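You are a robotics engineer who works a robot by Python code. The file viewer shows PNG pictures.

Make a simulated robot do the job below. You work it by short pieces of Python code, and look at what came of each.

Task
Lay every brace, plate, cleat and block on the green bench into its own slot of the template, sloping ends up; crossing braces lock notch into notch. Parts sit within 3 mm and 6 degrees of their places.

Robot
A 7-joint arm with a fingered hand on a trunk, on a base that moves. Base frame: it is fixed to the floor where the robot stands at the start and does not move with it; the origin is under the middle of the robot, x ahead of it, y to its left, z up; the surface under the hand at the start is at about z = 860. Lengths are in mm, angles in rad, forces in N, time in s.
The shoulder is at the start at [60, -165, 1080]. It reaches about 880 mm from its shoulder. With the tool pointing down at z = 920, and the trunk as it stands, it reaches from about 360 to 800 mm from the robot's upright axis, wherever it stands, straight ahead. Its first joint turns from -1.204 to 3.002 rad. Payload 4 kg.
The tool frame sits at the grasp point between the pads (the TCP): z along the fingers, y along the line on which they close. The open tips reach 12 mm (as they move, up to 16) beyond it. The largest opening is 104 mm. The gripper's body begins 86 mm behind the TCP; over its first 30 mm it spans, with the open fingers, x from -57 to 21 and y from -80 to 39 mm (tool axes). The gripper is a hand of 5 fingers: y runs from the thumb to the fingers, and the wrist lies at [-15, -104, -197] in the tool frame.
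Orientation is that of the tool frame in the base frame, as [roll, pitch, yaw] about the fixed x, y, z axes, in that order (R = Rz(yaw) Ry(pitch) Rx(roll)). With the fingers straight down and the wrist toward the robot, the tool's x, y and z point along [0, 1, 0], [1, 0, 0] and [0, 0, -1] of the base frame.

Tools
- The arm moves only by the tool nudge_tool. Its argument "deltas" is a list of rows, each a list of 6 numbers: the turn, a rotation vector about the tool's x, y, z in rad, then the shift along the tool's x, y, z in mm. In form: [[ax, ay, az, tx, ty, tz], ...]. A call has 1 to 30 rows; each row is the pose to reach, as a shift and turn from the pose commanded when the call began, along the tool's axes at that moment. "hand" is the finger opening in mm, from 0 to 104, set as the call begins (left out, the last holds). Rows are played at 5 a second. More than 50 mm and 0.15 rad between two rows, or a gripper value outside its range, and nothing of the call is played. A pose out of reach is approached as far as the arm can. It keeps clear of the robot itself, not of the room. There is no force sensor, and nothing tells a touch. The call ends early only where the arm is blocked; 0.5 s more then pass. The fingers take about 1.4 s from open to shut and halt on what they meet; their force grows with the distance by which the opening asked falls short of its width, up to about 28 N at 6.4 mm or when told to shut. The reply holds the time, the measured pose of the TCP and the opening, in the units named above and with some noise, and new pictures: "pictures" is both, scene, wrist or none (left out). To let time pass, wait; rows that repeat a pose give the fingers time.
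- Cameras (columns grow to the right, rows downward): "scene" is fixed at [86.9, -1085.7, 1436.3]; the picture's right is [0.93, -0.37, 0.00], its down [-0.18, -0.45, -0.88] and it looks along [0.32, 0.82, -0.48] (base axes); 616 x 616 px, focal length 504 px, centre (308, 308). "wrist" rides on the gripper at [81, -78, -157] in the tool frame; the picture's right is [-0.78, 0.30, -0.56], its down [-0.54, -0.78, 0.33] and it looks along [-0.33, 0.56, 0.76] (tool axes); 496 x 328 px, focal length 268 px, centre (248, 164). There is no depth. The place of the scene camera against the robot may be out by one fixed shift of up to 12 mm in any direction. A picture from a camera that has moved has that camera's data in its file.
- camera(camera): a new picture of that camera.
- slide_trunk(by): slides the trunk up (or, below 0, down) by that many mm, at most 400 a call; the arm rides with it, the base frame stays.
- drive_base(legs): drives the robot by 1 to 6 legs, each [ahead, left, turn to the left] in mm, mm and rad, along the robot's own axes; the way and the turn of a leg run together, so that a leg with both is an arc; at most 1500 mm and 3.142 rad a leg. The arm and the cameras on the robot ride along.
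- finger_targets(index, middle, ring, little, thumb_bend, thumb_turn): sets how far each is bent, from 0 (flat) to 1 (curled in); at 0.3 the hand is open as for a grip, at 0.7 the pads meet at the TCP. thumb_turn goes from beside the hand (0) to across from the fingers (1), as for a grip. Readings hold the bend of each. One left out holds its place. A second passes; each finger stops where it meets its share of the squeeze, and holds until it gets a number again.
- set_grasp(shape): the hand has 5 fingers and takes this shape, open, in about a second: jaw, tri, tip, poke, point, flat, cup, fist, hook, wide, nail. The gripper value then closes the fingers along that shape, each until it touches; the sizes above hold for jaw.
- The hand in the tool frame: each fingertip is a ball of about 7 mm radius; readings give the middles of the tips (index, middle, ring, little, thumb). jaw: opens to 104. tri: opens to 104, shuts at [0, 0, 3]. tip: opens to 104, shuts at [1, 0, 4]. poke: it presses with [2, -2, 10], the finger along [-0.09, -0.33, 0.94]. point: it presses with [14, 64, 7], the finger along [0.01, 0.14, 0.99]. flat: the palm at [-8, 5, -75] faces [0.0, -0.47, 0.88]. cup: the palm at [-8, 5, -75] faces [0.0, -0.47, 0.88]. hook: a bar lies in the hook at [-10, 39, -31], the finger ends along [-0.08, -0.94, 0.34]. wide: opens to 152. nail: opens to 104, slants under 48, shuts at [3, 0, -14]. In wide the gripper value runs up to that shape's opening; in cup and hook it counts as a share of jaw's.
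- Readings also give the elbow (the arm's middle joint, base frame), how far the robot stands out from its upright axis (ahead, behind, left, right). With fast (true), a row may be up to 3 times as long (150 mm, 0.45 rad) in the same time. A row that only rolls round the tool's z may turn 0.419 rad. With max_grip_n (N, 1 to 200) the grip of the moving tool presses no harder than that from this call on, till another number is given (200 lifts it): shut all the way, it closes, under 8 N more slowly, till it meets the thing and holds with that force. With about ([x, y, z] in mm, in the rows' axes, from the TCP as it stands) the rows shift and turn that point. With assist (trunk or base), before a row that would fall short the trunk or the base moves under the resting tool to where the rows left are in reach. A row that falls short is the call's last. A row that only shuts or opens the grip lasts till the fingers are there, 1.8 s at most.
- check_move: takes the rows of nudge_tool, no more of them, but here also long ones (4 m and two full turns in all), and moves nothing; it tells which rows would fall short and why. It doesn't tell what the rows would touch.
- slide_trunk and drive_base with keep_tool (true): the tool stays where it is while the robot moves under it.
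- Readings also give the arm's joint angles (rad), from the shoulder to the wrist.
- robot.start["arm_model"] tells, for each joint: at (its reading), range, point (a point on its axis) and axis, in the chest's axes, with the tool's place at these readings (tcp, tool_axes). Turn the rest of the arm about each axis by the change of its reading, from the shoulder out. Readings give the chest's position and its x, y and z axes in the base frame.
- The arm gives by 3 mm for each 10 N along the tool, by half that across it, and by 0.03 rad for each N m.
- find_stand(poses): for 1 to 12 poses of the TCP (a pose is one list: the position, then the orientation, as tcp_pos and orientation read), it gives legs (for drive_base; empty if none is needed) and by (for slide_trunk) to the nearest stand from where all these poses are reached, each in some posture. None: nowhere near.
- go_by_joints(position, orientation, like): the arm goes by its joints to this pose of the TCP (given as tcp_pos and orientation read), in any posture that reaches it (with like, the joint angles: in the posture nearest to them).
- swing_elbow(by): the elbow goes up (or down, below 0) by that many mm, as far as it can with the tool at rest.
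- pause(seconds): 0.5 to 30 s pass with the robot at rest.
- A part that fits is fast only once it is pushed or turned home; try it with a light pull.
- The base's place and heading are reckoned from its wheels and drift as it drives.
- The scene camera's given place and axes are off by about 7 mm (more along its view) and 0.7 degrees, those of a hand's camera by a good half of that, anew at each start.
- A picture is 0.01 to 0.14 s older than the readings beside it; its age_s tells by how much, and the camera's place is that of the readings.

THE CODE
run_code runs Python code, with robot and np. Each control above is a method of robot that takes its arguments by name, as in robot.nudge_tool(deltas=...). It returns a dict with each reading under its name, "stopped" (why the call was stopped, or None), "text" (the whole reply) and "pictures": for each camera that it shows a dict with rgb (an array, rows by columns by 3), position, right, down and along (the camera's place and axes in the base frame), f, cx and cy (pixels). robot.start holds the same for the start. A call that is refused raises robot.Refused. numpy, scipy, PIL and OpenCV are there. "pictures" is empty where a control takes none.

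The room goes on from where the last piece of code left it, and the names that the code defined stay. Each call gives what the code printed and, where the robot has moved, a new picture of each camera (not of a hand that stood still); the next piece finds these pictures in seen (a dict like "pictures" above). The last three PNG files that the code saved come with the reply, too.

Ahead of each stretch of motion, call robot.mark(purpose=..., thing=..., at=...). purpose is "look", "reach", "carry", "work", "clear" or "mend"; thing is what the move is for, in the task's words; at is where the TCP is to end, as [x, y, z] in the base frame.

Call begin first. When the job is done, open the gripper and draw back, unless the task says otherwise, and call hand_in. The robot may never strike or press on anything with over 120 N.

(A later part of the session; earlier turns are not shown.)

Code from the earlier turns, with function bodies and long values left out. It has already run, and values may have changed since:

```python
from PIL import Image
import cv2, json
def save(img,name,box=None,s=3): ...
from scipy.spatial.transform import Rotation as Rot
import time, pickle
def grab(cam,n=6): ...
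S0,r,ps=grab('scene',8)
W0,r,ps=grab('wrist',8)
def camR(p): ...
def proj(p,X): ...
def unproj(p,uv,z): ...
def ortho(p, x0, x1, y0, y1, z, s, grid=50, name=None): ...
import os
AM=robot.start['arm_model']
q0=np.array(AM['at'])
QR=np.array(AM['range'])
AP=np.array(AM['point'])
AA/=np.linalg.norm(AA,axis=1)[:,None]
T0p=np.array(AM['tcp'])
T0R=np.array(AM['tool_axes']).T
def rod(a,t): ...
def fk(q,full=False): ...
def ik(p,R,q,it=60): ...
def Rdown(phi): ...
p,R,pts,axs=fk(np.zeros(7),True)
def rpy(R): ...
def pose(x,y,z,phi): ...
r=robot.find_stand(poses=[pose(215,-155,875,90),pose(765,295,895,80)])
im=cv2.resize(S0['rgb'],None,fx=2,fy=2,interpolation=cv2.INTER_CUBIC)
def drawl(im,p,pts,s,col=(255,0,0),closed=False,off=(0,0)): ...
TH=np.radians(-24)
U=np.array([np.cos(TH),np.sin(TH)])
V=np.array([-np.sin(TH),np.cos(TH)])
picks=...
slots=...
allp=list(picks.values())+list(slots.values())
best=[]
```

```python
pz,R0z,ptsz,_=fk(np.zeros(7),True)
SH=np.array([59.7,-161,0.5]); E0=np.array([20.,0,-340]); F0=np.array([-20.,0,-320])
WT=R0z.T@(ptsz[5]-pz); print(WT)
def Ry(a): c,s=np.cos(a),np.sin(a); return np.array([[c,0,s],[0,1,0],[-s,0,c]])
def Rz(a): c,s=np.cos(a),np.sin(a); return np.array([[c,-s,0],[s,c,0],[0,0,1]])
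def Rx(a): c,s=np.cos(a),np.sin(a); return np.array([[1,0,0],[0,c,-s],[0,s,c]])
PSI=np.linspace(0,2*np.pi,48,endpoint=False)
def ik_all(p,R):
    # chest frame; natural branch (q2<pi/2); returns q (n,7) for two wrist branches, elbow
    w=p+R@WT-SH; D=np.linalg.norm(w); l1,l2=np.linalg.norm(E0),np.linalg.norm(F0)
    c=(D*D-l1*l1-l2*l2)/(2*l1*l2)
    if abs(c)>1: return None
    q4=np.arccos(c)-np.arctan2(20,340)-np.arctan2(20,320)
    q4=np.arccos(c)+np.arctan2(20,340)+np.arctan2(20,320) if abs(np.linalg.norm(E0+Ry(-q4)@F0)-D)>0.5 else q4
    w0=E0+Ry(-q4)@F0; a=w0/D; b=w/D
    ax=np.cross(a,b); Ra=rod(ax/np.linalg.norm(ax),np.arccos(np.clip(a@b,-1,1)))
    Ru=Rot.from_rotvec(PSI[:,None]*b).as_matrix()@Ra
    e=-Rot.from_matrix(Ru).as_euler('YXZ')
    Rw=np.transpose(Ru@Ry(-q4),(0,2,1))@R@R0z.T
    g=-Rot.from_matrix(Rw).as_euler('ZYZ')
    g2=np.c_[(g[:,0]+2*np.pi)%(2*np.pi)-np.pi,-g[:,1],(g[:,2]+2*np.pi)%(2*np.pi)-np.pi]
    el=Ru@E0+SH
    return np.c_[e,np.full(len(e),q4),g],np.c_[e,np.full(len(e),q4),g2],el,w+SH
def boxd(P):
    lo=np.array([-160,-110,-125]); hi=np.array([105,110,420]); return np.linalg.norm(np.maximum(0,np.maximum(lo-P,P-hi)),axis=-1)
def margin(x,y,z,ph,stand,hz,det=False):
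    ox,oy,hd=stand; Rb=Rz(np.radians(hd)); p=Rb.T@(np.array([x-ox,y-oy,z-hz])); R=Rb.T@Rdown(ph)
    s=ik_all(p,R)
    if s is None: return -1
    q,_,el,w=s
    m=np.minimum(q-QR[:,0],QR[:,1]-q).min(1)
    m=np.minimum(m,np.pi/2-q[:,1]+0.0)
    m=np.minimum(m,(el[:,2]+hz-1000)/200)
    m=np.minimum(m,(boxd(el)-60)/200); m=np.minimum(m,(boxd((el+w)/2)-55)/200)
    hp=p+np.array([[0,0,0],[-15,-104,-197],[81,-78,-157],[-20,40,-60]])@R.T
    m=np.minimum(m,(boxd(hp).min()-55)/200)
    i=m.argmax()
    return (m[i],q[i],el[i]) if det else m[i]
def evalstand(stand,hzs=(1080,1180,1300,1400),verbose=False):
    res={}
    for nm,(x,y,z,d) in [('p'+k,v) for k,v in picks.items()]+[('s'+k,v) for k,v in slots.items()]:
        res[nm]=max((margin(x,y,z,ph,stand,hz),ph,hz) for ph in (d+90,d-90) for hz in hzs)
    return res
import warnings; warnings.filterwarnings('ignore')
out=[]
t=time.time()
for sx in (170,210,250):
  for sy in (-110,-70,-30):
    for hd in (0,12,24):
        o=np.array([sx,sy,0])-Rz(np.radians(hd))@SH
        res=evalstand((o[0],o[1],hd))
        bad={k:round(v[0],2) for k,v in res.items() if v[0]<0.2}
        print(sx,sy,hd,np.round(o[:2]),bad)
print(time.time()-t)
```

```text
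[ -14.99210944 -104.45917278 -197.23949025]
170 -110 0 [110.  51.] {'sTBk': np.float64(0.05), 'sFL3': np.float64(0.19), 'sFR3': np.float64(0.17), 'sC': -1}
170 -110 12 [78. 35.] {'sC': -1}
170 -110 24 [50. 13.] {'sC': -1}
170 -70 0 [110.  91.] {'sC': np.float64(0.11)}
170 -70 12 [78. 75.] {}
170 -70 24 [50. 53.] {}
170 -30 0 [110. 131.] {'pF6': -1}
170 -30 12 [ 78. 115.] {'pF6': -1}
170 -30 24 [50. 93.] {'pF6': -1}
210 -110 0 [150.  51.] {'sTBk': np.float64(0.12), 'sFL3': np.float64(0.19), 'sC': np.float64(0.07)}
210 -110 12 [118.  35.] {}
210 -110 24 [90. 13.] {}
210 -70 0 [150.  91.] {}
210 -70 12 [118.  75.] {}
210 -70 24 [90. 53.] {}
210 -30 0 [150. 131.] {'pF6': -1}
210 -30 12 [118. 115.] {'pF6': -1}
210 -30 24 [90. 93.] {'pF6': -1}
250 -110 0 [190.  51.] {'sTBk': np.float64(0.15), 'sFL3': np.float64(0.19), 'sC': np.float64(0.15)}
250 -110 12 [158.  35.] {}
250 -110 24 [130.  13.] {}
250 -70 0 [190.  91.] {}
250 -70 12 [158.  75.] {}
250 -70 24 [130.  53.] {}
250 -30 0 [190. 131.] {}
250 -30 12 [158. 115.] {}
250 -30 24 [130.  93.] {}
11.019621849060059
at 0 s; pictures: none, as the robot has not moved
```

```python
for sx,sy,hd in [(195,-70,14)]:
    o=np.array([sx,sy,0])-Rz(np.radians(hd))@SH; st=(o[0],o[1],hd); print(np.round(st))
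    for nm,(x,y,z,d) in [('p'+k,v) for k,v in picks.items()]+[('s'+k,v) for k,v in slots.items()]:
        s=f'{nm:5s}'
        for ph in (d+90,d-90):
            s+=f' | {ph:5d}: '+' '.join(f'{margin(x,y,z,ph,st,hz):5.2f}' for hz in (1080,1150,1220,1300,1400))
        print(s)
```

```text
[98. 72. 14.]
pXA   |   173: -1.00 -1.00 -1.00 -1.00 -1.00 |    -7:  0.52  0.56  0.59  0.70  0.91
pXB   |    62:  0.23  0.28  0.33  0.34  0.46 |  -118: -0.19 -0.14 -0.02  0.16  0.32
pTA   |    52:  0.47  0.42  0.43  0.51 -1.00 |  -128:  0.51  0.59  0.64  0.68  0.39
pTB   |    62:  0.25  0.27  0.29  0.21  0.34 |  -118:  0.07  0.11  0.20  0.36  0.36
pTR   |    67:  0.14  0.17  0.17  0.19  0.35 |  -113:  0.28  0.31  0.40  0.40  0.48
pPOP  |    66:  0.25  0.21  0.31  0.39  0.57 |  -114:  0.39  0.41  0.47  0.45  0.48
pBP   |    66:  0.20  0.22  0.23  0.38  0.55 |  -114:  0.45  0.47  0.53  0.55  0.52
pB1   |    70:  0.21  0.19  0.19  0.26  0.46 |  -110:  0.57  0.55  0.59  0.68  0.62
pB2   |   105: -1.00 -1.00 -1.00 -1.00 -1.00 |   -75:  0.85  0.86  0.83  0.87  0.55
pSH1  |    88:  0.28  0.30  0.41  0.52  0.65 |   -92:  0.18  0.23  0.24  0.28  0.47
pSH2  |    22:  0.41  0.37  0.48  0.28 -1.00 |  -158:  0.46  0.59  0.67  0.60 -1.00
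pF1   |    15: -0.36 -0.29 -0.14  0.07  0.38 |  -165:  0.12  0.16  0.25  0.37  0.53
pF2   |    35: -0.04  0.01  0.11  0.28  0.38 |  -145: -0.05 -0.01  0.10  0.21  0.35
pF3   |    85: -0.17 -0.12 -0.00  0.19  0.28 |   -95: -0.69 -0.50 -0.29 -0.03  0.30
pF4   |   170: -1.00 -1.00 -1.00 -1.00 -1.00 |   -10:  0.62  0.62  0.62  0.64  0.81
pF5   |   112:  0.18  0.21  0.31  0.43 -1.00 |   -68:  0.35  0.33  0.36  0.51  0.72
pF6   |    93: -1.00 -1.00 -1.00 -1.00 -1.00 |   -87:  0.53  0.46 -1.00 -1.00 -1.00
pC1   |   135:  0.32  0.41  0.45  0.55  0.50 |   -45:  0.18  0.23  0.38  0.55  0.74
pC2   |    66:  0.40  0.41  0.45  0.60 -1.00 |  -114:  0.33  0.35  0.42  0.54  0.65
pC3   |    80: -1.00 -1.00 -1.00 -1.00 -1.00 |  -100:  0.87  0.74  0.61  0.56  0.73
sX1   |   107:  0.66  0.72  0.84  0.89  0.88 |   -73:  0.27  0.21  0.17  0.18  0.28
sX2   |    24:  0.36  0.37  0.44  0.57  0.81 |  -156:  0.28  0.37  0.42  0.44  0.36
sT1   |    95:  0.61  0.63  0.60  0.54  0.37 |   -85: -1.00 -1.00 -1.00 -1.00 -1.00
sT2   |    38:  0.61  0.62  0.61  0.57  0.48 |  -142: -1.00 -1.00 -1.00 -1.00 -1.00
sTR   |    66:  0.12  0.14  0.22  0.36  0.61 |  -114:  0.19  0.25  0.29  0.27  0.20
sPOP  |    66:  0.10  0.11  0.19  0.34  0.59 |  -114:  0.20  0.27  0.29  0.28  0.22
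sBP   |    66:  0.65  0.67  0.73  0.85  0.87 |  -114: -0.01 -0.02 -0.03 -0.06 -1.00
sNB   |    66:  0.08  0.05  0.07  0.17  0.38 |  -114:  0.13  0.23  0.28  0.31  0.29
sTBk  |    66:  0.47  0.48  0.47  0.44  0.34 |  -114: -1.00 -1.00 -1.00 -1.00 -1.00
sSH1  |   156:  0.54  0.56  0.62  0.74  0.85 |   -24:  0.08  0.10  0.18  0.25  0.34
sSH2  |   156:  0.44  0.53  0.62  0.65  0.71 |   -24:  0.27  0.29  0.36  0.49  0.57
sFL1  |   110:  0.70  0.73  0.73  0.71  0.64 |   -70:  0.07  0.02 -0.01  0.05  0.05
sFL2  |   110:  0.67  0.69  0.75  0.85  0.77 |   -70:  0.14  0.07  0.01  0.02  0.15
sFL3  |    52:  0.54  0.54  0.53  0.52  0.46 |  -128: -1.00 -1.00 -1.00 -1.00 -1.00
sFR1  |    22:  0.67  0.77  0.78  0.85  0.75 |  -158: -1.00 -1.00 -1.00 -1.00 -1.00
sFR3  |    80:  0.60  0.63  0.60  0.50 -1.00 |  -100: -1.00 -1.00 -1.00 -1.00 -1.00
sC    |   110:  0.43  0.42  0.38  0.25 -1.00 |   -70: -1.00 -1.00 -1.00 -1.00 -1.00
at 0 s; pictures: none, as the robot has not moved
```

```python
LOG=[]   # all pictures with tool poses
def TP(r): return np.array(r['tcp_pos'],float), Rot.from_euler('xyz',r['orientation']).as_matrix()
def show(r):
    p,R=TP(r)
    print('t',r['time'],'tcp',np.round(p,1),'phi %.2f'%np.degrees(np.arctan2(R[1,1],R[0,1])),'z-ax',np.round(R[:,2],3),'open',r['opening'],'stopped',r['stopped'])
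    print('  q',r['joint angles'],'elbow',r['elbow'],'chest',r['chest position'])
LOG.append(dict(name='W0',pic=W0,p=TP(robot.start)[0],R=TP(robot.start)[1],r={k:v for k,v in robot.start.items() if k!='pictures'}))
robot.mark(purpose='reach',thing='cleat',at=[627,-197,875])
r=robot.slide_trunk(by=220,keep_tool=True); show(r)
r=robot.drive_base(legs=[[103,60,0.244]]); show(r); print(r['text'])
```

```text
t 3.7 tcp [ 335.7 -398.9 1150.4] phi 0.01 z-ax [-0.001  0.003 -1.   ] open 103.9 stopped None
  q [0.958, 2.175, -1.023, 2.313, 1.653, -0.738, 0.298] elbow [-81.9, -454.9, 1410.7] chest [0.3, -4.7, 1297.9]
t 5.5 tcp [ 518.9 -231.1 1151.8] phi 14.28 z-ax [-0.002  0.002 -1.   ] open 103.5 stopped None
  q [0.958, 2.175, -1.019, 2.313, 1.653, -0.742, 0.298] elbow [128.4, -386.0, 1408.5] chest [96.7, 67.3, 1297.6]
time: 5.5
tcp_pos: [518.9, -231.1, 1151.8]
orientation: [-3.14, -0.002, 1.82]
opening: 103.5
shape: jaw
bend: [0.3, 0.3, 0.3, 0.3, 0.3, 0.97]
fingertips: [[5.8, 58.3, 3.2], [-10.7, 58.3, 3.7], [-27.6, 59.1, 0.7], [-42.8, 57.0, -19.0], [-0.3, -59.0, 2.4]]
joint angles: [0.958, 2.175, -1.019, 2.313, 1.653, -0.742, 0.298]
elbow: [128.4, -386.0, 1408.5]
trunk travel left (down, up): [-793.0, 117.0]
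robot x, y, heading: [95.8, 71.5, 0.246]
stands out: [413.0, 240.0, 240.0, 530.0]
chest position: [96.7, 67.3, 1297.6]
chest axes: [[0.9697, 0.2445, -0.0008], [-0.2445, 0.9697, 0.0034], [0.0016, -0.0031, 1.0]]
at 5 s; pictures: scene, wrist
```

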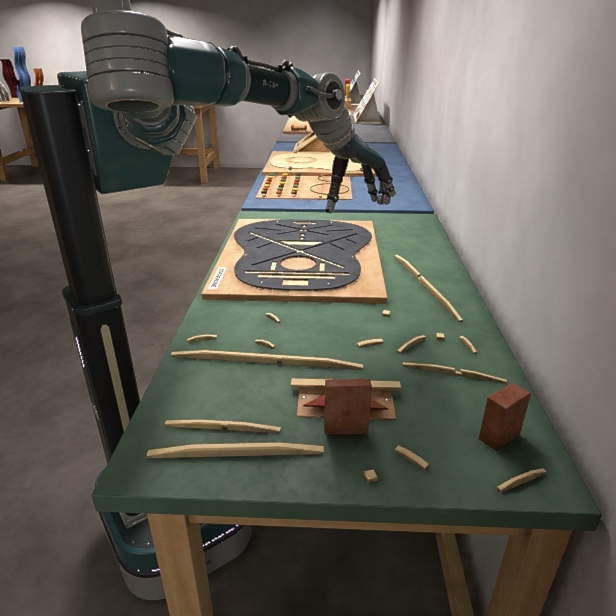

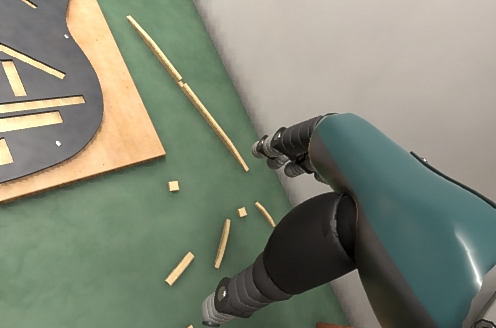

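```python
def snap(name,r,n=6):
    q,_,_=grab('wrist',n); p,R=TP(r)
    e=dict(name=name,pic=q,p=p,R=R,r={k:v for k,v in r.items() if k!='pictures'}); LOG.append(e)
    # camera in tool frame by its own data
    e['ct']=R.T@(q['position']-p); e['cR']=R.T@camR(q)
    return e
e=snap('W1',r); print(e['ct'],e['cR'].T)
print(LOG[0]['R'].T@(W0['position']-LOG[0]['p']),(LOG[0]['R'].T@camR(W0)).T)
S1,_,_=grab('scene',10)
ortho(S1,250,900,-130,520,882,2,name='a.png')
save(e['pic']['rgb'],'b.png',(0,0,300,300),4)
save(S1['rgb'],'c.png',(220,210,380,300),8)
```

```text
[  82.01131174  -78.41063216 -154.61160213] [[-0.7759562   0.29673062 -0.55663535]
 [-0.53473794 -0.777511    0.33095617]
 [-0.33458527  0.55446153  0.7619876 ]]
[  80.82588287  -77.53674054 -155.062344  ] [[-0.77569345  0.29636229 -0.5571975 ]
 [-0.53424995 -0.77835632  0.32975512]
 [-0.33597122  0.55347162  0.76209744]]
at 5 s; pictures: a.png, b.png, c.png
```

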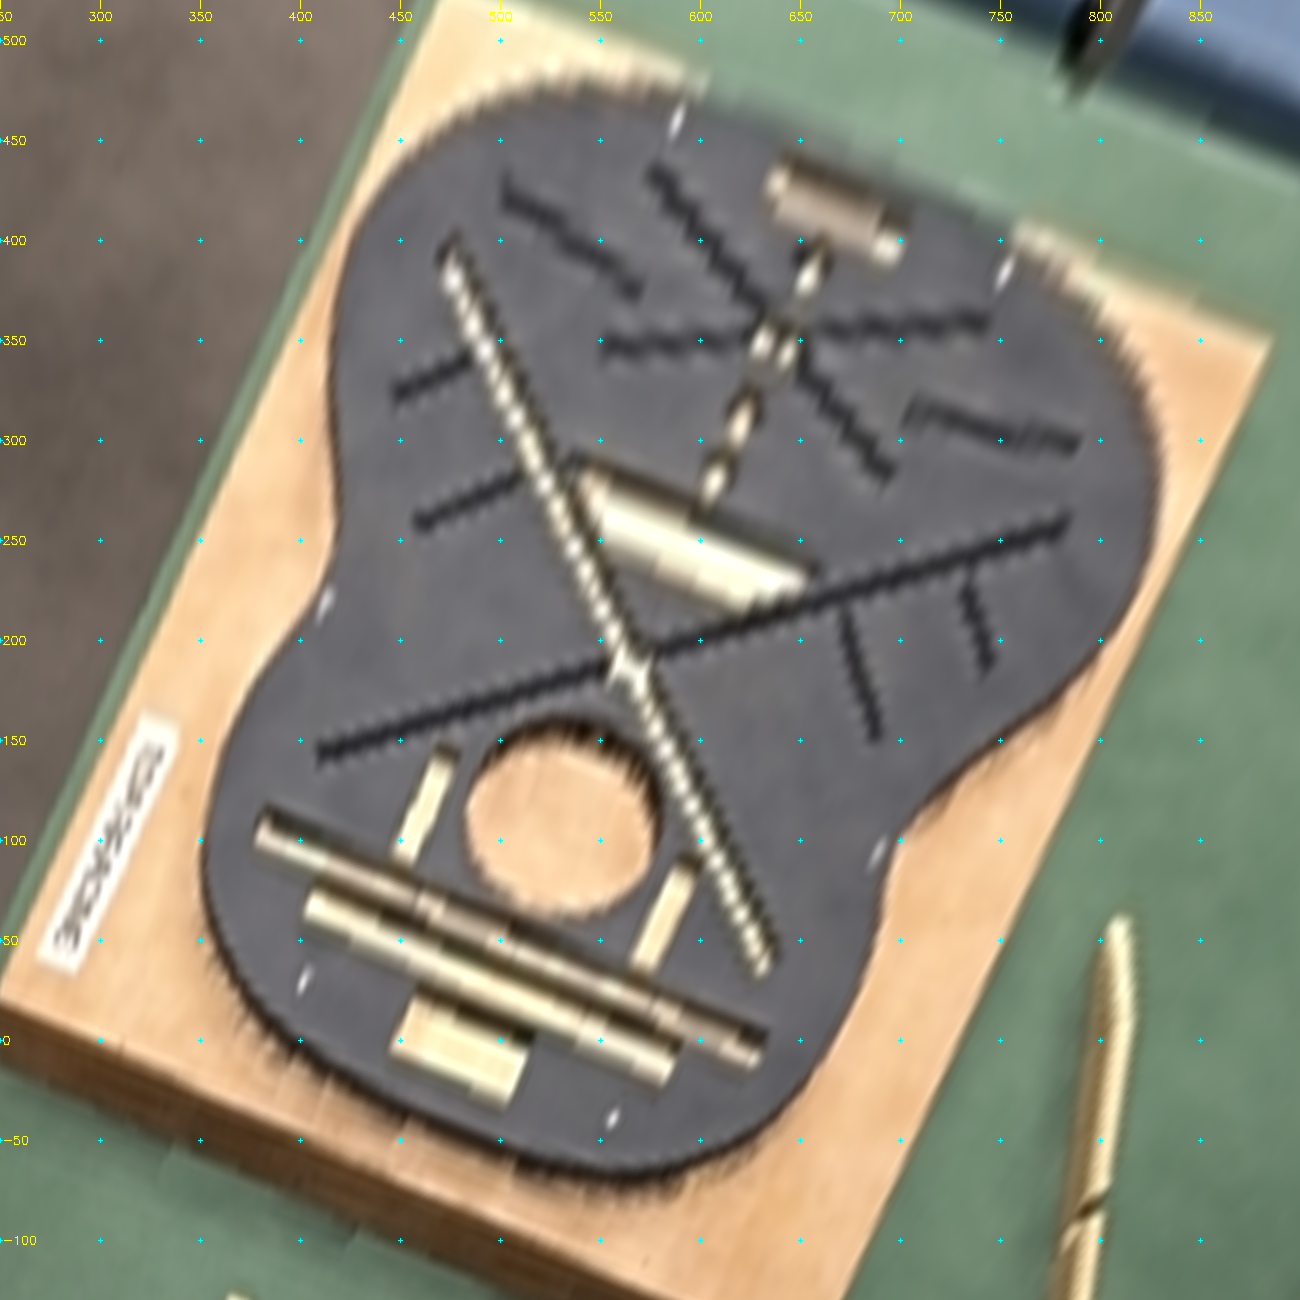

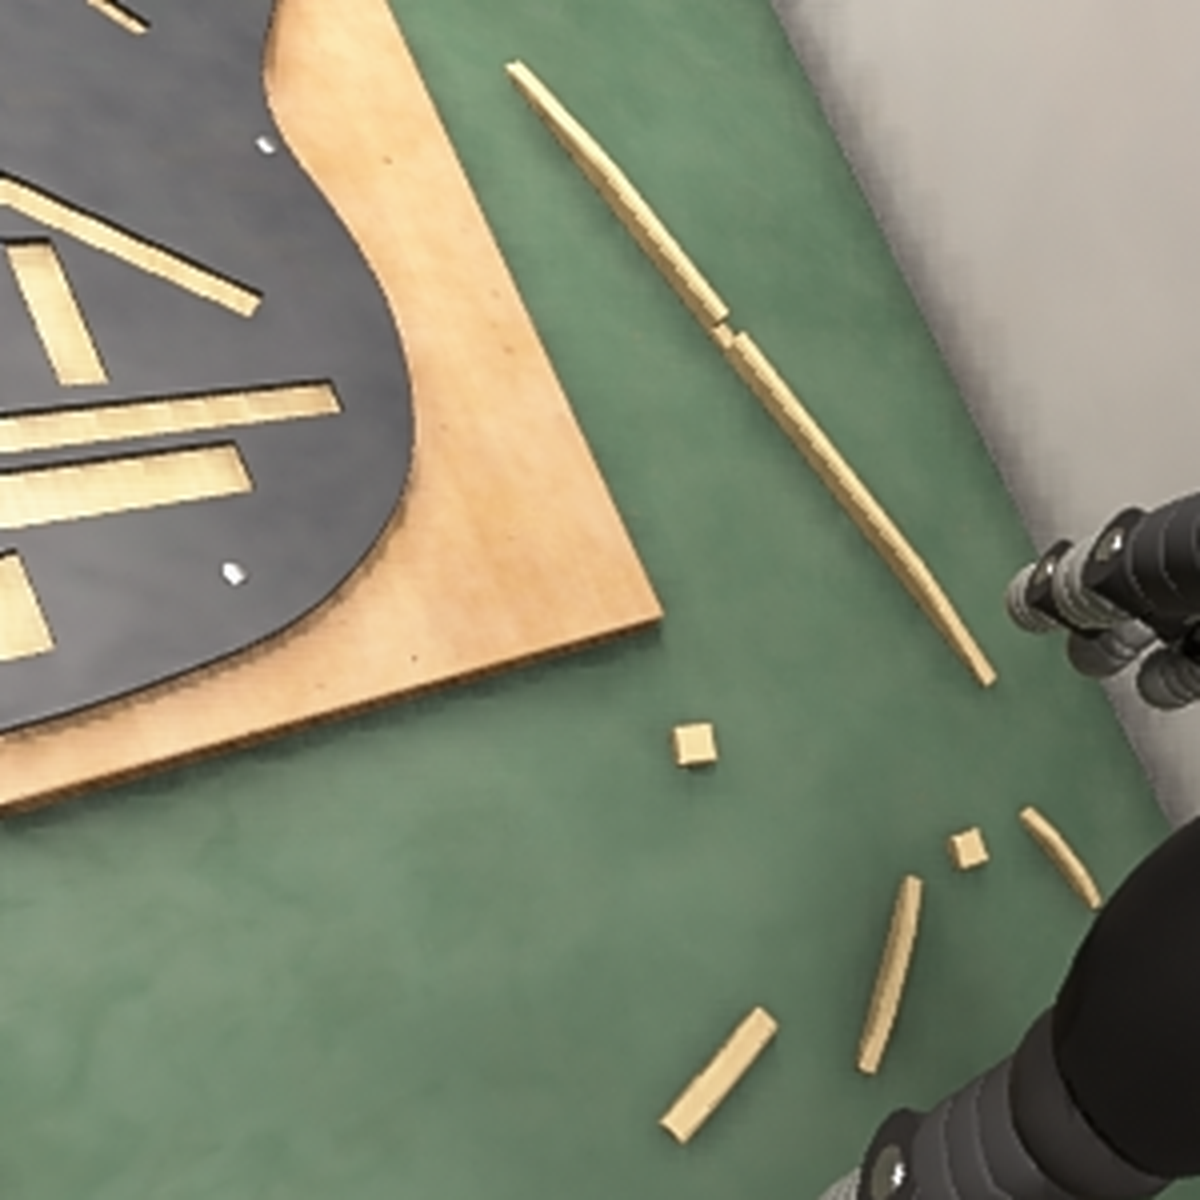

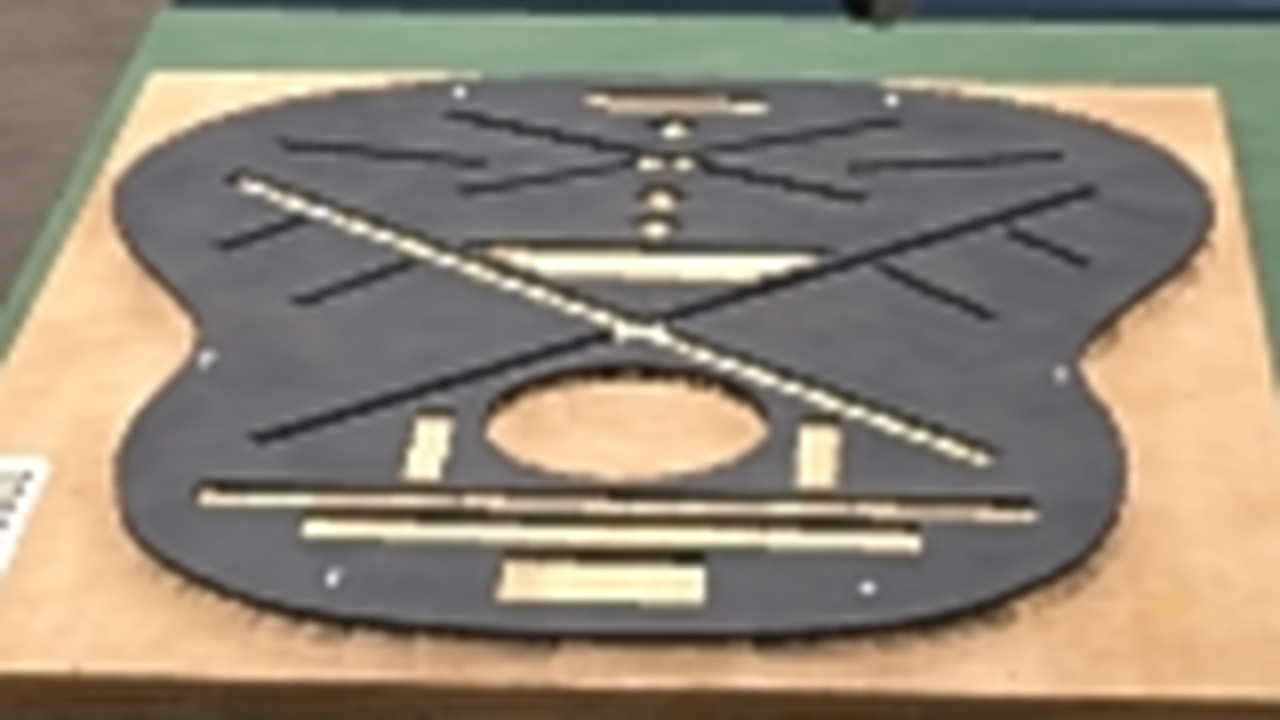

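```python
STAND=(96.7,67.3,14.15)
def best_q(x,y,z,ph,hz=1298):
    return margin(x,y,z,ph,STAND,hz,True)
print(best_q(627,-197,1020,45)); print(best_q(627,-197,875,45)); print(best_q(605,280,920,20));print(best_q(605,280,920,66))
def cands(x,y,z,ph,hz=1298):
    ox,oy,hd=STAND; Rb=Rz(np.radians(hd)); p=Rb.T@(np.array([x-ox,y-oy,z-hz])); R=Rb.T@Rdown(ph)
    q,q2,el,w=ik_all(p,R)
    m=np.minimum(q-QR[:,0],QR[:,1]-q).min(1)
    for i in range(len(q)):
        if m[i]>0.1: print(np.round(q[i],2),np.round(el[i]),round(m[i],2))
cands(627,-197,1020,45)
```

```text
(np.float64(0.5614594762895879), array([-0.09736335,  1.00933685,  0.34227248,  1.84134236,  1.35808179,
       -1.32631202, -0.46901796]), array([  61.40578576, -452.37676718, -175.84247884]))
(np.float64(0.5626005291641785), array([-0.162806  ,  1.0081958 ,  0.02573462,  1.63659142,  1.37738582,
       -0.91660963, -0.64312657]), array([  50.10464624, -448.87060036, -181.26481133]))
(np.float64(0.7233593174408766), array([ 1.16630698,  0.32192932, -1.61776132,  1.65599438,  0.52854744,
       -1.27753296,  1.40902507]), array([ 361.64716386, -249.62348422, -129.78349198]))
(np.float64(0.8492106324815585), array([ 1.2237013 ,  0.44778063, -1.63948601,  1.58170261,  1.01339334,
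       -0.74701506,  0.39541468]), array([ 355.55929685, -290.22276372, -107.98388729]))
[ 0.2   0.55  0.55  1.84  0.97 -1.82 -0.68] [ 134. -348. -274.] 0.19
[ 0.27  0.47  0.6   1.84  0.88 -1.9  -0.74] [ 155. -324. -283.] 0.1
[ 1.49 -0.13  1.74  1.84 -0.95 -1.84 -2.24] [ 398. -137.  -31.] 0.17
[ 1.59 -0.11  1.83  1.84 -1.03 -1.75 -2.3 ] [ 400. -144.    1.] 0.25
[ 1.68 -0.08  1.92  1.84 -1.12 -1.66 -2.35] [ 399. -154.   32.] 0.33
[ 1.78 -0.04  2.01  1.84 -1.19 -1.56 -2.39] [ 395. -166.   62.] 0.36
[ 1.87  0.01  2.1   1.84 -1.27 -1.46 -2.43] [ 388. -182.   90.] 0.41
[ 1.95  0.06  2.18  1.84 -1.34 -1.36 -2.46] [ 378. -199.  116.] 0.39
[ 2.03  0.12  2.25  1.84 -1.41 -1.25 -2.48] [ 366. -219.  139.] 0.31
[ 2.11  0.19  2.32  1.84 -1.48 -1.15 -2.49] [ 351. -240.  159.] 0.24
[ 2.18  0.26  2.39  1.84 -1.55 -1.04 -2.5 ] [ 334. -262.  175.] 0.18
[ 2.25  0.34  2.45  1.84 -1.63 -0.93 -2.5 ] [ 315. -286.  188.] 0.11
[-0.88  1.48  0.69  1.84  1.74 -0.79 -0.45] [  56. -501.  -23.] 0.27
[-0.49  1.39  0.38  1.84  1.65 -0.9  -0.44] [  51. -497.  -55.] 0.66
[-0.34  1.3   0.31  1.84  1.57 -1.01 -0.43] [  49. -490.  -87.] 0.67
[-0.24  1.2   0.3   1.84  1.5  -1.11 -0.44] [  50. -480. -118.] 0.67
[-0.16  1.11  0.32  1.84  1.43 -1.22 -0.45] [  54. -468. -148.] 0.67
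[-0.1   1.01  0.34  1.84  1.36 -1.33 -0.47] [  61. -452. -176.] 0.67
[-0.04  0.91  0.37  1.84  1.29 -1.43 -0.5 ] [  71. -435. -202.] 0.58
[ 0.02  0.82  0.41  1.84  1.22 -1.53 -0.53] [  84. -415. -225.] 0.48
[ 0.08  0.73  0.45  1.84  1.14 -1.63 -0.57] [  98. -394. -245.] 0.38
[ 0.14  0.64  0.5   1.84  1.06 -1.73 -0.62] [ 115. -372. -261.] 0.28
at 5 s; pictures: none, as the robot has not moved
```

```python
r=robot.set_grasp(shape='nail'); print(r['text'])
e=snap('W1n',r)
r=robot.go_by_joints(position=[615,-185,1030],orientation=rpy(Rdown(46)),like=[-0.1,1.0,0.34,1.84,1.36,-1.33,-0.47]); show(r)
e=snap('W2',r); print(e['ct'],e['cR'].T)
save(e['pic']['rgb'],'a.png',None,3)
```

```text
time: 6.4
tcp_pos: [518.3, -233.0, 1150.7]
orientation: [3.142, -0.002, 1.818]
opening: 103.1
shape: nail
bend: [0.31, 0.92, 0.93, 0.92, 0.3, 0.97]
fingertips: [[0.4, 58.0, 3.2], [-8.9, -4.1, -44.9], [-24.8, -7.0, -52.2], [-37.5, -8.2, -56.0], [-0.3, -59.0, 2.4]]
joint angles: [0.96, 2.175, -1.021, 2.313, 1.653, -0.74, 0.298]
elbow: [129.1, -387.6, 1408.4]
trunk travel left (down, up): [-793.0, 117.0]
robot x, y, heading: [96.0, 71.8, 0.245]
stands out: [403.0, 240.0, 240.0, 530.0]
chest position: [96.2, 66.8, 1297.6]
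chest axes: [[0.9697, 0.2442, -0.0001], [-0.2442, 0.9697, 0.0038], [0.001, -0.0037, 1.0]]
t 9.3 tcp [ 616.7 -186.6 1028.1] phi 45.96 z-ax [ 0.001  0.001 -1.   ] open 104.1 stopped None
  q [-0.117, 1.016, 0.367, 1.909, 1.36, -1.344, -0.428] elbow [264.1, -355.9, 1123.6] chest [98.0, 67.3, 1297.6]
[  82.08531664  -78.42523416 -157.62510409] [[-0.77636931  0.297233   -0.55579064]
 [-0.53477467 -0.77734097  0.33129606]
 [-0.33356671  0.55443085  0.76245635]]
at 9 s; pictures: scene, wrist, a.png
```

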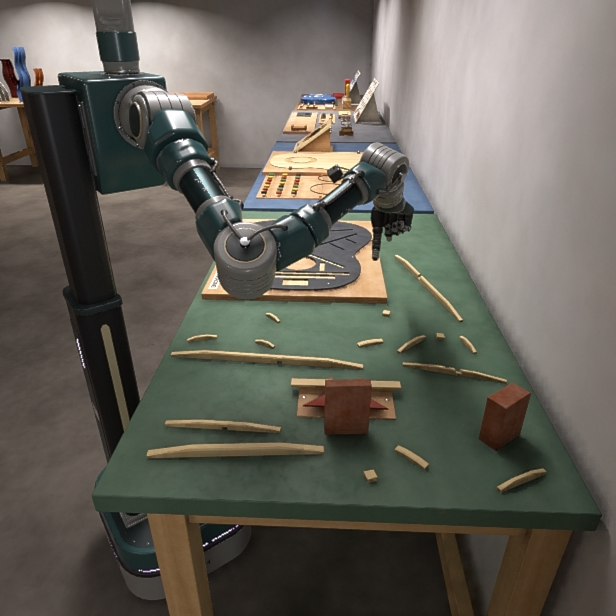

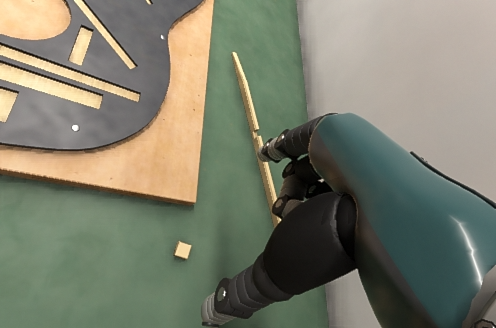

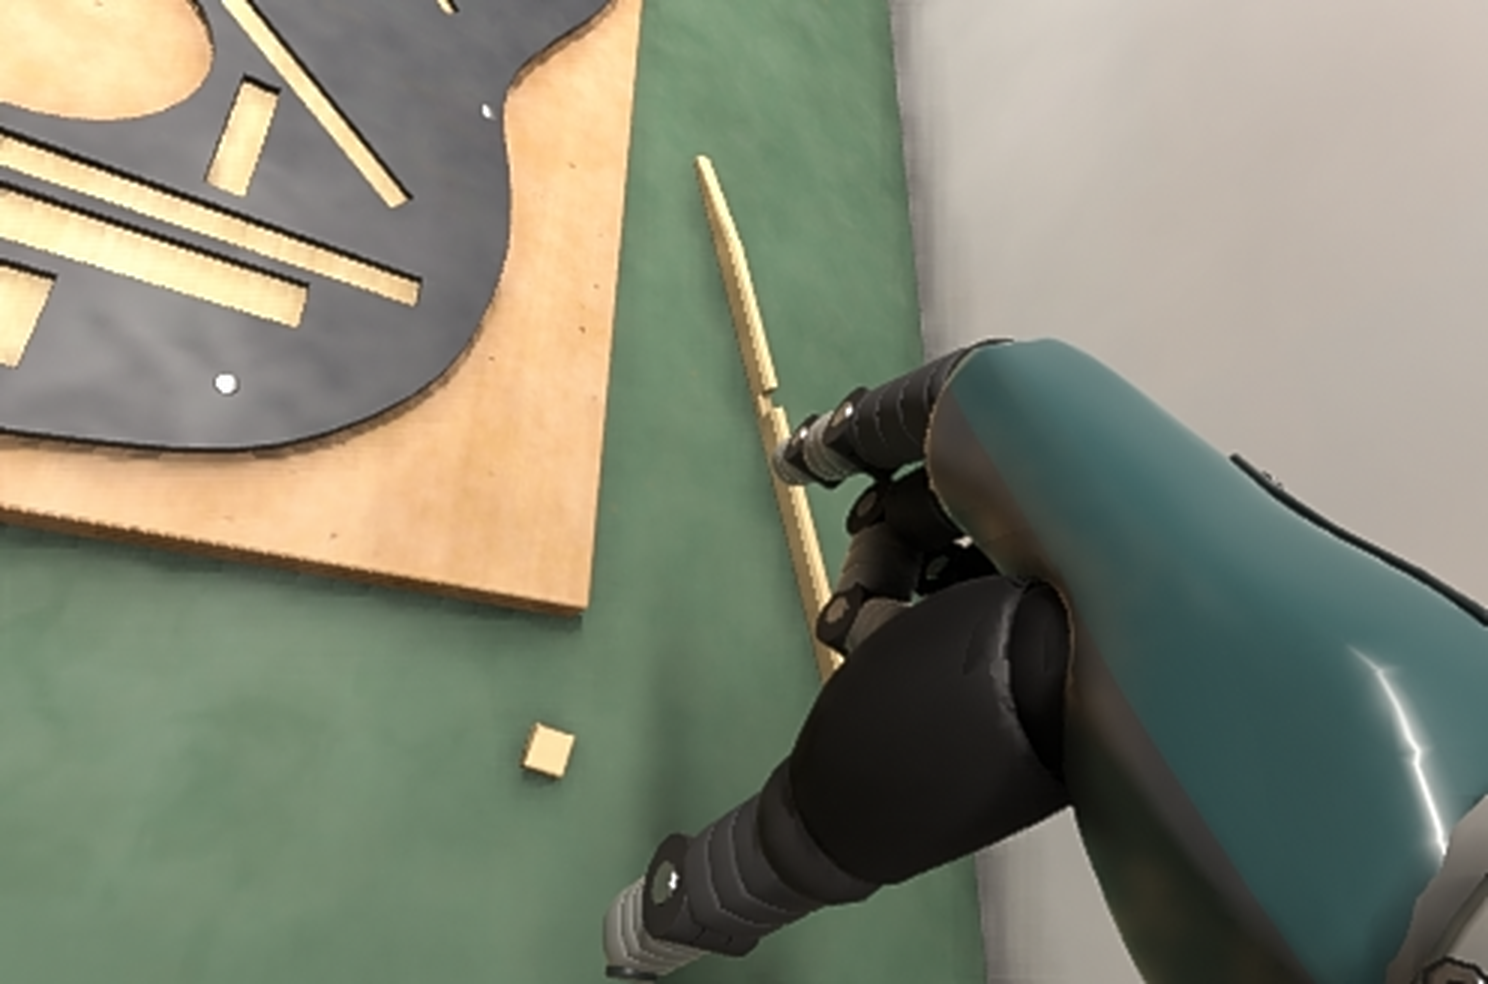

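```python
for e in LOG:
    print(e['name'],e['pic']['position'],e['pic']['along'],e['pic']['right'],e['p'],e['r']['orientation'])
print(seen['wrist']['position'],seen['wrist']['along'], r['pictures'].keys())
def fkw(r):
    p,R=fk(np.array(r['joint angles'])); C=np.array(r['chest axes']).T
    return np.array(r['chest position'])+C@p, C@R
for e in LOG:
    p,R=fkw(e['r']); print(np.round(p-e['p'],1), np.round(R.T@(e['pic']['position']-p),1))
def zoom(img,centers,h=14,s=12,name='a.png',cols=4,marks=None):
    tiles=[]
    for k,(u,v) in enumerate(centers):
        x0,y0=int(round(u))-h,int(round(v))-h
        pad=cv2.copyMakeBorder(img,100,100,100,100,cv2.BORDER_CONSTANT)
        t=cv2.resize(pad[y0+100:y0+2*h+100,x0+100:x0+2*h+100],None,fx=s,fy=s,interpolation=cv2.INTER_CUBIC)
        for g in range(0,2*h):
            if (x0+g)%5==0: cv2.line(t,(g*s,0),(g*s,6),(255,0,0),1); cv2.putText(t,str(x0+g),(g*s-10,17),0,0.35,(255,0,0),1)
            if (y0+g)%5==0: cv2.line(t,(0,g*s),(6,g*s),(255,0,0),1); cv2.putText(t,str(y0+g),(8,g*s+4),0,0.35,(255,0,0),1)
        if marks is not None:
            for m in marks: cv2.drawMarker(t,(int((m[0]-x0)*s),int((m[1]-y0)*s)),(0,0,255),cv2.MARKER_CROSS,7,1)
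        tiles.append(t)
    while len(tiles)%cols: tiles.append(np.zeros_like(tiles[0]))
    im=np.vstack([np.hstack(tiles[i:i+cols]) for i in range(0,len(tiles),cols)])
    if name: Image.fromarray(im).save(name)
    return im
E={e['name']:e for e in LOG}
zoom(E['W2']['pic']['rgb'],[(183,250),(195,203),(75,128),(162,37),(139,96),(101,101),(82,44),(133,66)],h=16,s=11)
```

```text
W0 [ 257.4 -318.2 1307.1] [ 0.5548 -0.3343 -0.7619] [ 0.2956 -0.7767  0.5561] [ 335.2 -398.7 1152. ] [3.14, -0.002, 1.571]
W1 [ 423.  -171.2 1306.7] [ 0.6183 -0.1863 -0.7636] [ 0.48   -0.6796  0.5546] [ 518.9 -231.1 1151.8] [-3.14, -0.002, 1.82]
W1n [ 422.8 -173.2 1307.4] [ 0.6202 -0.1853 -0.7622] [ 0.4762 -0.6831  0.5536] [ 518.3 -233.  1150.7] [3.142, -0.002, 1.818]
W2 [ 503.  -186.1 1185.6] [ 0.626   0.1676 -0.7616] [ 0.7641 -0.3267  0.5563] [ 616.7 -186.6 1028.1] [3.14, 0.0, 2.373]
[ 503.  -186.1 1185.6] [ 0.626   0.1676 -0.7616] dict_keys([])
[ 1.2  3.9 -0.6] [  76.1  -79.1 -155.9]
[-1.7  1.5  0.4] [  79.2  -77.2 -154.6]
[-1.4  3.   1.7] [  77.9  -77.1 -155.2]
[-0.1  2.5  3.3] [  79.7  -80.2 -154.6]
at 9 s; pictures: a.png
```

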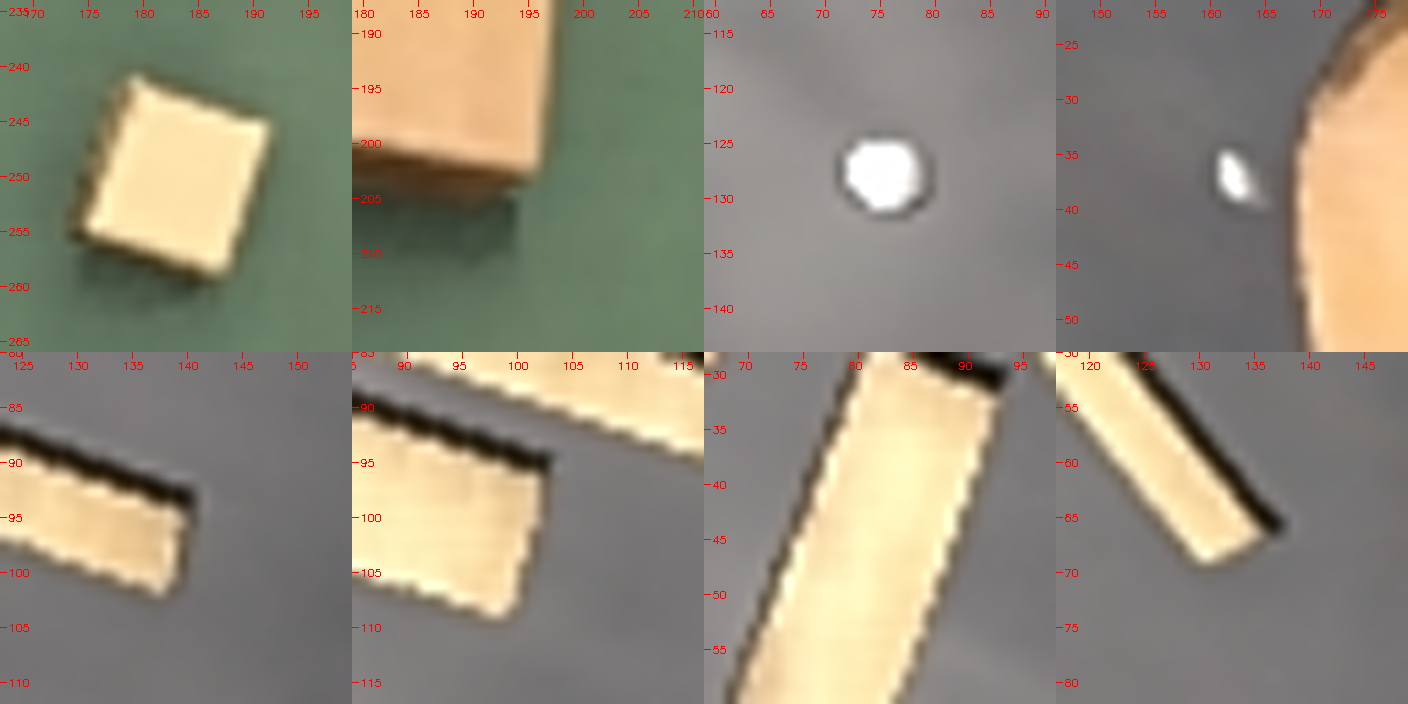

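```python
a=cv2.cvtColor(E['W1']['pic']['rgb'],cv2.COLOR_RGB2GRAY); b=cv2.cvtColor(E['W1n']['pic']['rgb'],cv2.COLOR_RGB2GRAY)
pts=np.array([[174,186],[165,154],[58,143],[66,36],[85,100],[128,16],[242,212],[170,283]],np.float32)
p2,st,err=cv2.calcOpticalFlowPyrLK(a,b,pts,None,winSize=(15,15),maxLevel=1)
print(np.round(p2-pts,2))
print(np.round(proj(E['W1n']['pic'],unproj(E['W1']['pic'],pts,870))-pts,2))
for i in range(3):
    r2=robot.camera(camera='wrist'); print(r2.keys(), {k:v for k,v in r2['pictures']['wrist'].items() if k!='rgb'})
print(os.listdir('.'))
```

```text
[[-0.38 -0.52]
 [-0.29 -0.37]
 [-0.21 -0.3 ]
 [-0.63 -0.29]
 [-0.42 -0.35]
 [-0.6  -0.19]
 [-0.38 -0.46]
 [-0.18 -0.48]]
[[-1.09  0.26]
 [-1.22  0.33]
 [-1.47  0.73]
 [-1.72  0.94]
 [-1.53  0.71]
 [-1.7   0.81]
 [-0.86 -0.01]
 [-0.78  0.26]]
dict_keys(['stopped', 'text', 'taken', 'pictures']) {'position': array([ 503. , -186.1, 1185.6]), 'right': array([ 0.7641, -0.3267,  0.5563]), 'down': array([-0.1555, -0.9302, -0.3325]), 'along': array([ 0.626 ,  0.1676, -0.7616]), 'f': 268.2, 'cx': 248.0, 'cy': 164.0, 'age_s': 0.032}
dict_keys(['stopped', 'text', 'taken', 'pictures']) {'position': array([ 503. , -186.1, 1185.6]), 'right': array([ 0.7641, -0.3267,  0.5563]), 'down': array([-0.1555, -0.9302, -0.3325]), 'along': array([ 0.626 ,  0.1676, -0.7616]), 'f': 268.2, 'cx': 248.0, 'cy': 164.0, 'age_s': 0.032}
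dict_keys(['stopped', 'text', 'taken', 'pictures']) {'position': array([ 503. , -186.1, 1185.6]), 'right': array([ 0.7641, -0.3267,  0.5563]), 'down': array([-0.1555, -0.9302, -0.3325]), 'along': array([ 0.626 ,  0.1676, -0.7616]), 'f': 268.2, 'cx': 248.0, 'cy': 164.0, 'age_s': 0.032}
['now.json', '.link', '.new', 'a.png', '.mark', 'c.png', '.shown', 'printed.txt', 'pics', 'b.png']
at 9 s; pictures: none, as the robot has not moved
```

```python
zoom(E['W1n']['pic']['rgb'],[(173,186),(165,154),(58,143),(66,36),(84,99),(61,117),(15,70),(63,76),(241,212),(129,16),(247,169),(182,82)],h=16,s=11)
zoom(E['W0']['pic']['rgb'],[(124,54),(107,26),(196,80),(195,45),(152,113),(138,127),(183,87),(181,120)],h=16,s=11,name='b.png')
```

```text
at 9 s; pictures: a.png, b.png
```

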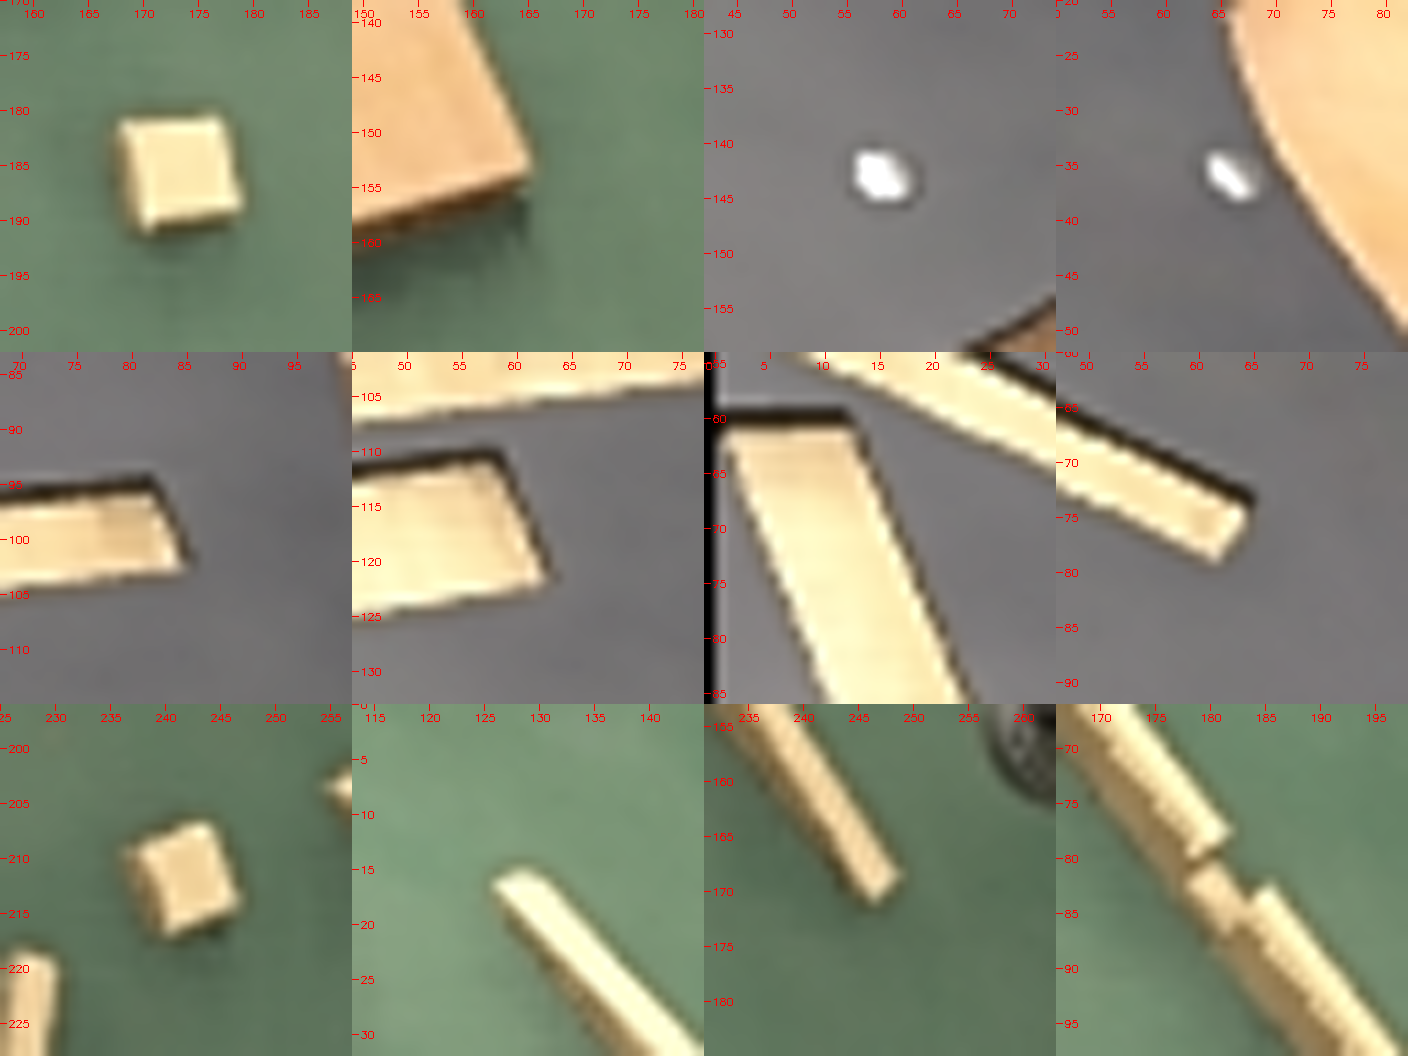

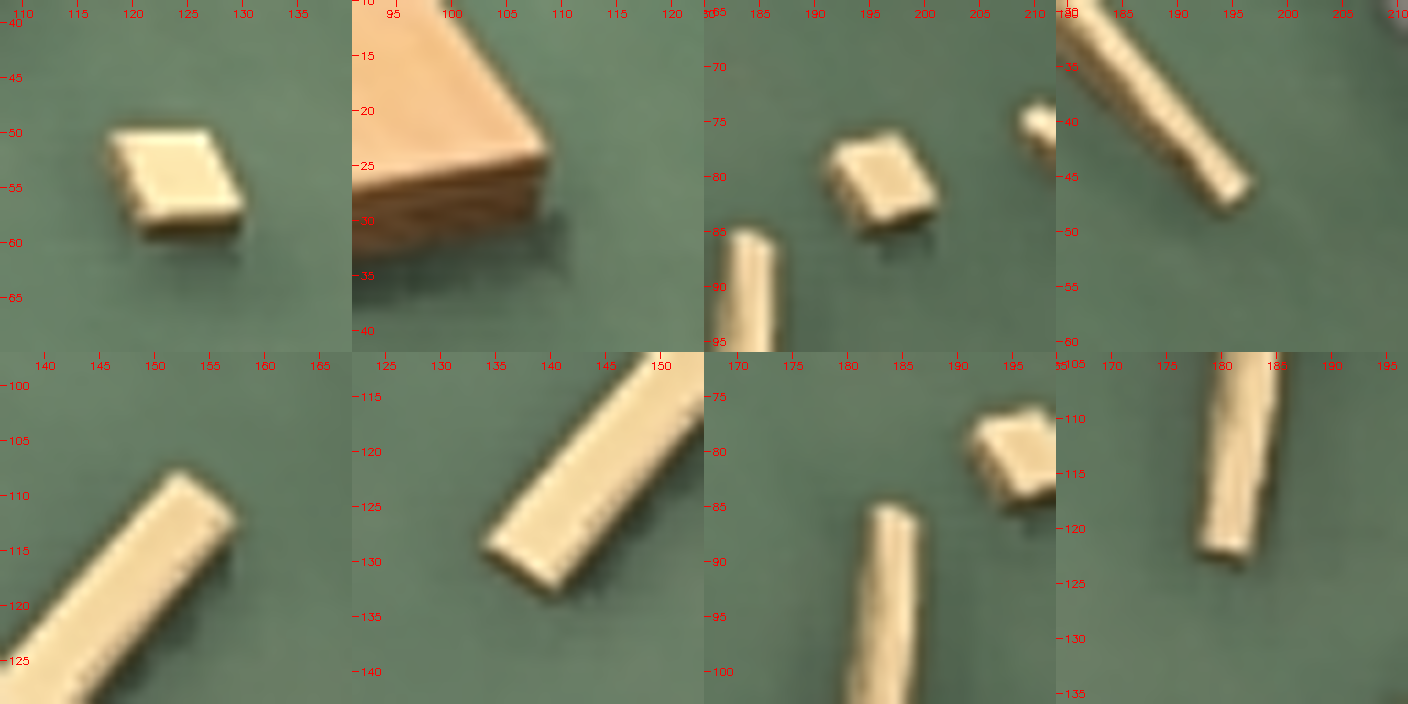

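```python
from scipy.optimize import least_squares
def HEgiven():
    cts=[e['R'].T@(e['pic']['position']-e['p']) for e in LOG]; cRs=[e['R'].T@camR(e['pic']) for e in LOG]
    return np.mean(cts,0), Rot.from_matrix(cRs).mean().as_matrix()
HGt,HGR=HEgiven(); print(HGt)
def toolpose(e):
    Rc=camR(e['pic'])@HGR.T; R=Rot.from_matrix([Rc,e['R']]).mean().as_matrix()
    pc=e['pic']['position']-R@HGt
    return (pc+e['p'])/2,R
F=268.2
def pj(C,X):
    c=(np.asarray(X,float)-C[0])@C[1]; return np.stack([248+F*c[...,0]/c[...,2],164+F*c[...,1]/c[...,2]],-1)
def rv(v): return Rot.from_rotvec(v).as_matrix()
OBS={'W2':dict(c1=(178.9,240.8),c2=(191.6,245.2),c3=(187.7,259.0),c4=(174.8,254.9),bc=(195.9,202.6),tr1=(140.8,92.3),tr2=(138.3,102.2),po1=(103.2,94.2),po2=(99.6,109.4),sh=(93.7,29.5),x1=(137.7,65.8),x2=(130.4,69.4)),
'W1n':dict(c1=(167.8,180.9),c2=(177.0,180.4),c3=(179.2,189.2),c4=(170.0,190.6),bc=(165.3,153.8),tr1=(82.0,94.0),tr2=(85.2,102.7),po1=(58.4,109.5),po2=(63.0,121.7),sh=(12.4,59.0),x1=(65.4,72.9),x2=(61.6,79.3),C2=(242.1,211.9),xa=(247.6,169.9)),
'W0':dict(c1=(117.7,49.9),c2=(126.7,49.7),c3=(130.4,56.8),c4=(121.0,57.9),bc=(108.9,23.7),C2=(196.3,79.9),xa=(195.6,46.7))}
ZG=dict(c1='c',c2='c',c3='c',c4='c',C2='c',bc='b',tr1='t',tr2='t',po1='t',po2='t',sh='t',x1='t',x2='t',xa='xa')
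def BA():
    E={e['name']:e for e in LOG}
    views=list(OBS); names=list(ZG); zs=sorted(set(ZG.values()))
    TPs={v:toolpose(E[v]) for v in views}
    xy0=[]
    for n in names:
        v=[v for v in views if n in OBS[v]][0]; xy0.append(unproj(E[v]['pic'],OBS[v][n],875)[:2])
    x0=np.r_[np.zeros(6+6*len(views)),np.full(len(zs),875.),np.ravel(xy0)]
    def un(x):
        he=x[:6]; d=x[6:6+6*len(views)].reshape(-1,6); z=dict(zip(zs,x[6+6*len(views):][:len(zs)])); xy=x[6+6*len(views)+len(zs):].reshape(-1,2)
        return he,d,{n:np.r_[xy[i],z[ZG[n]]] for i,n in enumerate(names)}
    def f(x):
        he,d,X=un(x); res=[he[:3]/3,he[3:]/0.005]
        for i,v in enumerate(views):
            p,R=TPs[v]; p=p+d[i,:3]; R=rv(d[i,3:])@R
            C=(p+R@(HGt+he[:3]),R@HGR@rv(he[3:]))
            res.append(d[i]/(np.array([3,3,.6,.0015,.0015,.006]) if v=='W0' else np.array([.6,.6,.6,.0015,.0015,.0015])))
            res+= [(pj(C,X[n])-OBS[v][n])/0.3 for n in OBS[v]]
        return np.concatenate(res)
    s=least_squares(f,x0,x_scale='jac'); he,d,X=un(s.x); sd=np.sqrt(np.diag(np.linalg.inv(s.jac.T@s.jac)))
    print('cost',s.cost,len(s.fun)); print('he',np.round(he,4),np.round(sd[:6],4)); print(np.round(d,3)); print('z sd',sd[6+6*len(views):][:len(zs)])
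    for n in X: print(n,np.round(X[n],1))
    return he,d,X
he,d,X=BA()
im=cv2.resize(E['W2']['pic']['rgb'],None,fx=4,fy=4,interpolation=cv2.INTER_CUBIC)
Ct=(HGt+he[:3],HGR@rv(he[3:]))
def drawtips(im,tips,s,off=(0,0)):
    for t in tips:
        t=np.array(t); uv=(pj(Ct,t)-off)*s; d=t-Ct[0]; n=d/np.linalg.norm(d); a=np.cross(n,[0,0,1]); a/=np.linalg.norm(a); b=np.cross(n,a)
        c=t+7*(np.cos(PSI)[:,None]*a+np.sin(PSI)[:,None]*b)
        cv2.polylines(im,[np.round(((pj(Ct,c)-off)*s-0.5)*16).astype(np.int32)],True,(255,0,0),1,cv2.LINE_AA,4)
ft=E['W2']['r']['fingertips']; drawtips(im,[ft[0],ft[4]],4); print(pj(Ct,[0,0,0]))
Image.fromarray(im[480:,700:1300]).save('a.png')
```

```text
[  81.64652358  -78.10013284 -155.9510662 ]
cost 12.376412010846813 90
he [-1.4882e+00  4.4310e+00 -1.2600e-02 -0.0000e+00  5.2000e-03  1.0000e-03] [2.1042 2.0317 3.     0.004  0.0038 0.0043]
[[-4.700e-02  3.320e-01 -8.300e-02  0.000e+00  0.000e+00 -1.000e-03]
 [ 6.000e-03 -3.080e-01  3.100e-02 -0.000e+00 -0.000e+00  0.000e+00]
 [ 1.021e+00 -5.920e-01  5.300e-02  0.000e+00 -0.000e+00 -1.000e-03]]
z sd [6.49466277 6.01903275 4.17952032 6.75933914]
c1 [ 630.7 -188.6  869.3]
c2 [ 643.9 -198.8  869.3]
c3 [ 634.6 -211.9  869.3]
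c4 [ 621.  -202.   869.3]
C2 [ 690.8 -332.3  869.3]
bc [ 660.7 -151.8  879.3]
tr1 [630.   -2.2 887.7]
tr2 [623.4 -15.8 887.7]
po1 [587.1  -5.4 887.7]
po2 [579.  -23.8 887.7]
sh [596.   83.2 887.7]
x1 [636.2  36.2 887.7]
x2 [625.2  30.2 887.7]
xa [ 776.9 -291.5  865.5]
[242.79508003 217.59234055]
at 9 s; pictures: a.png
```

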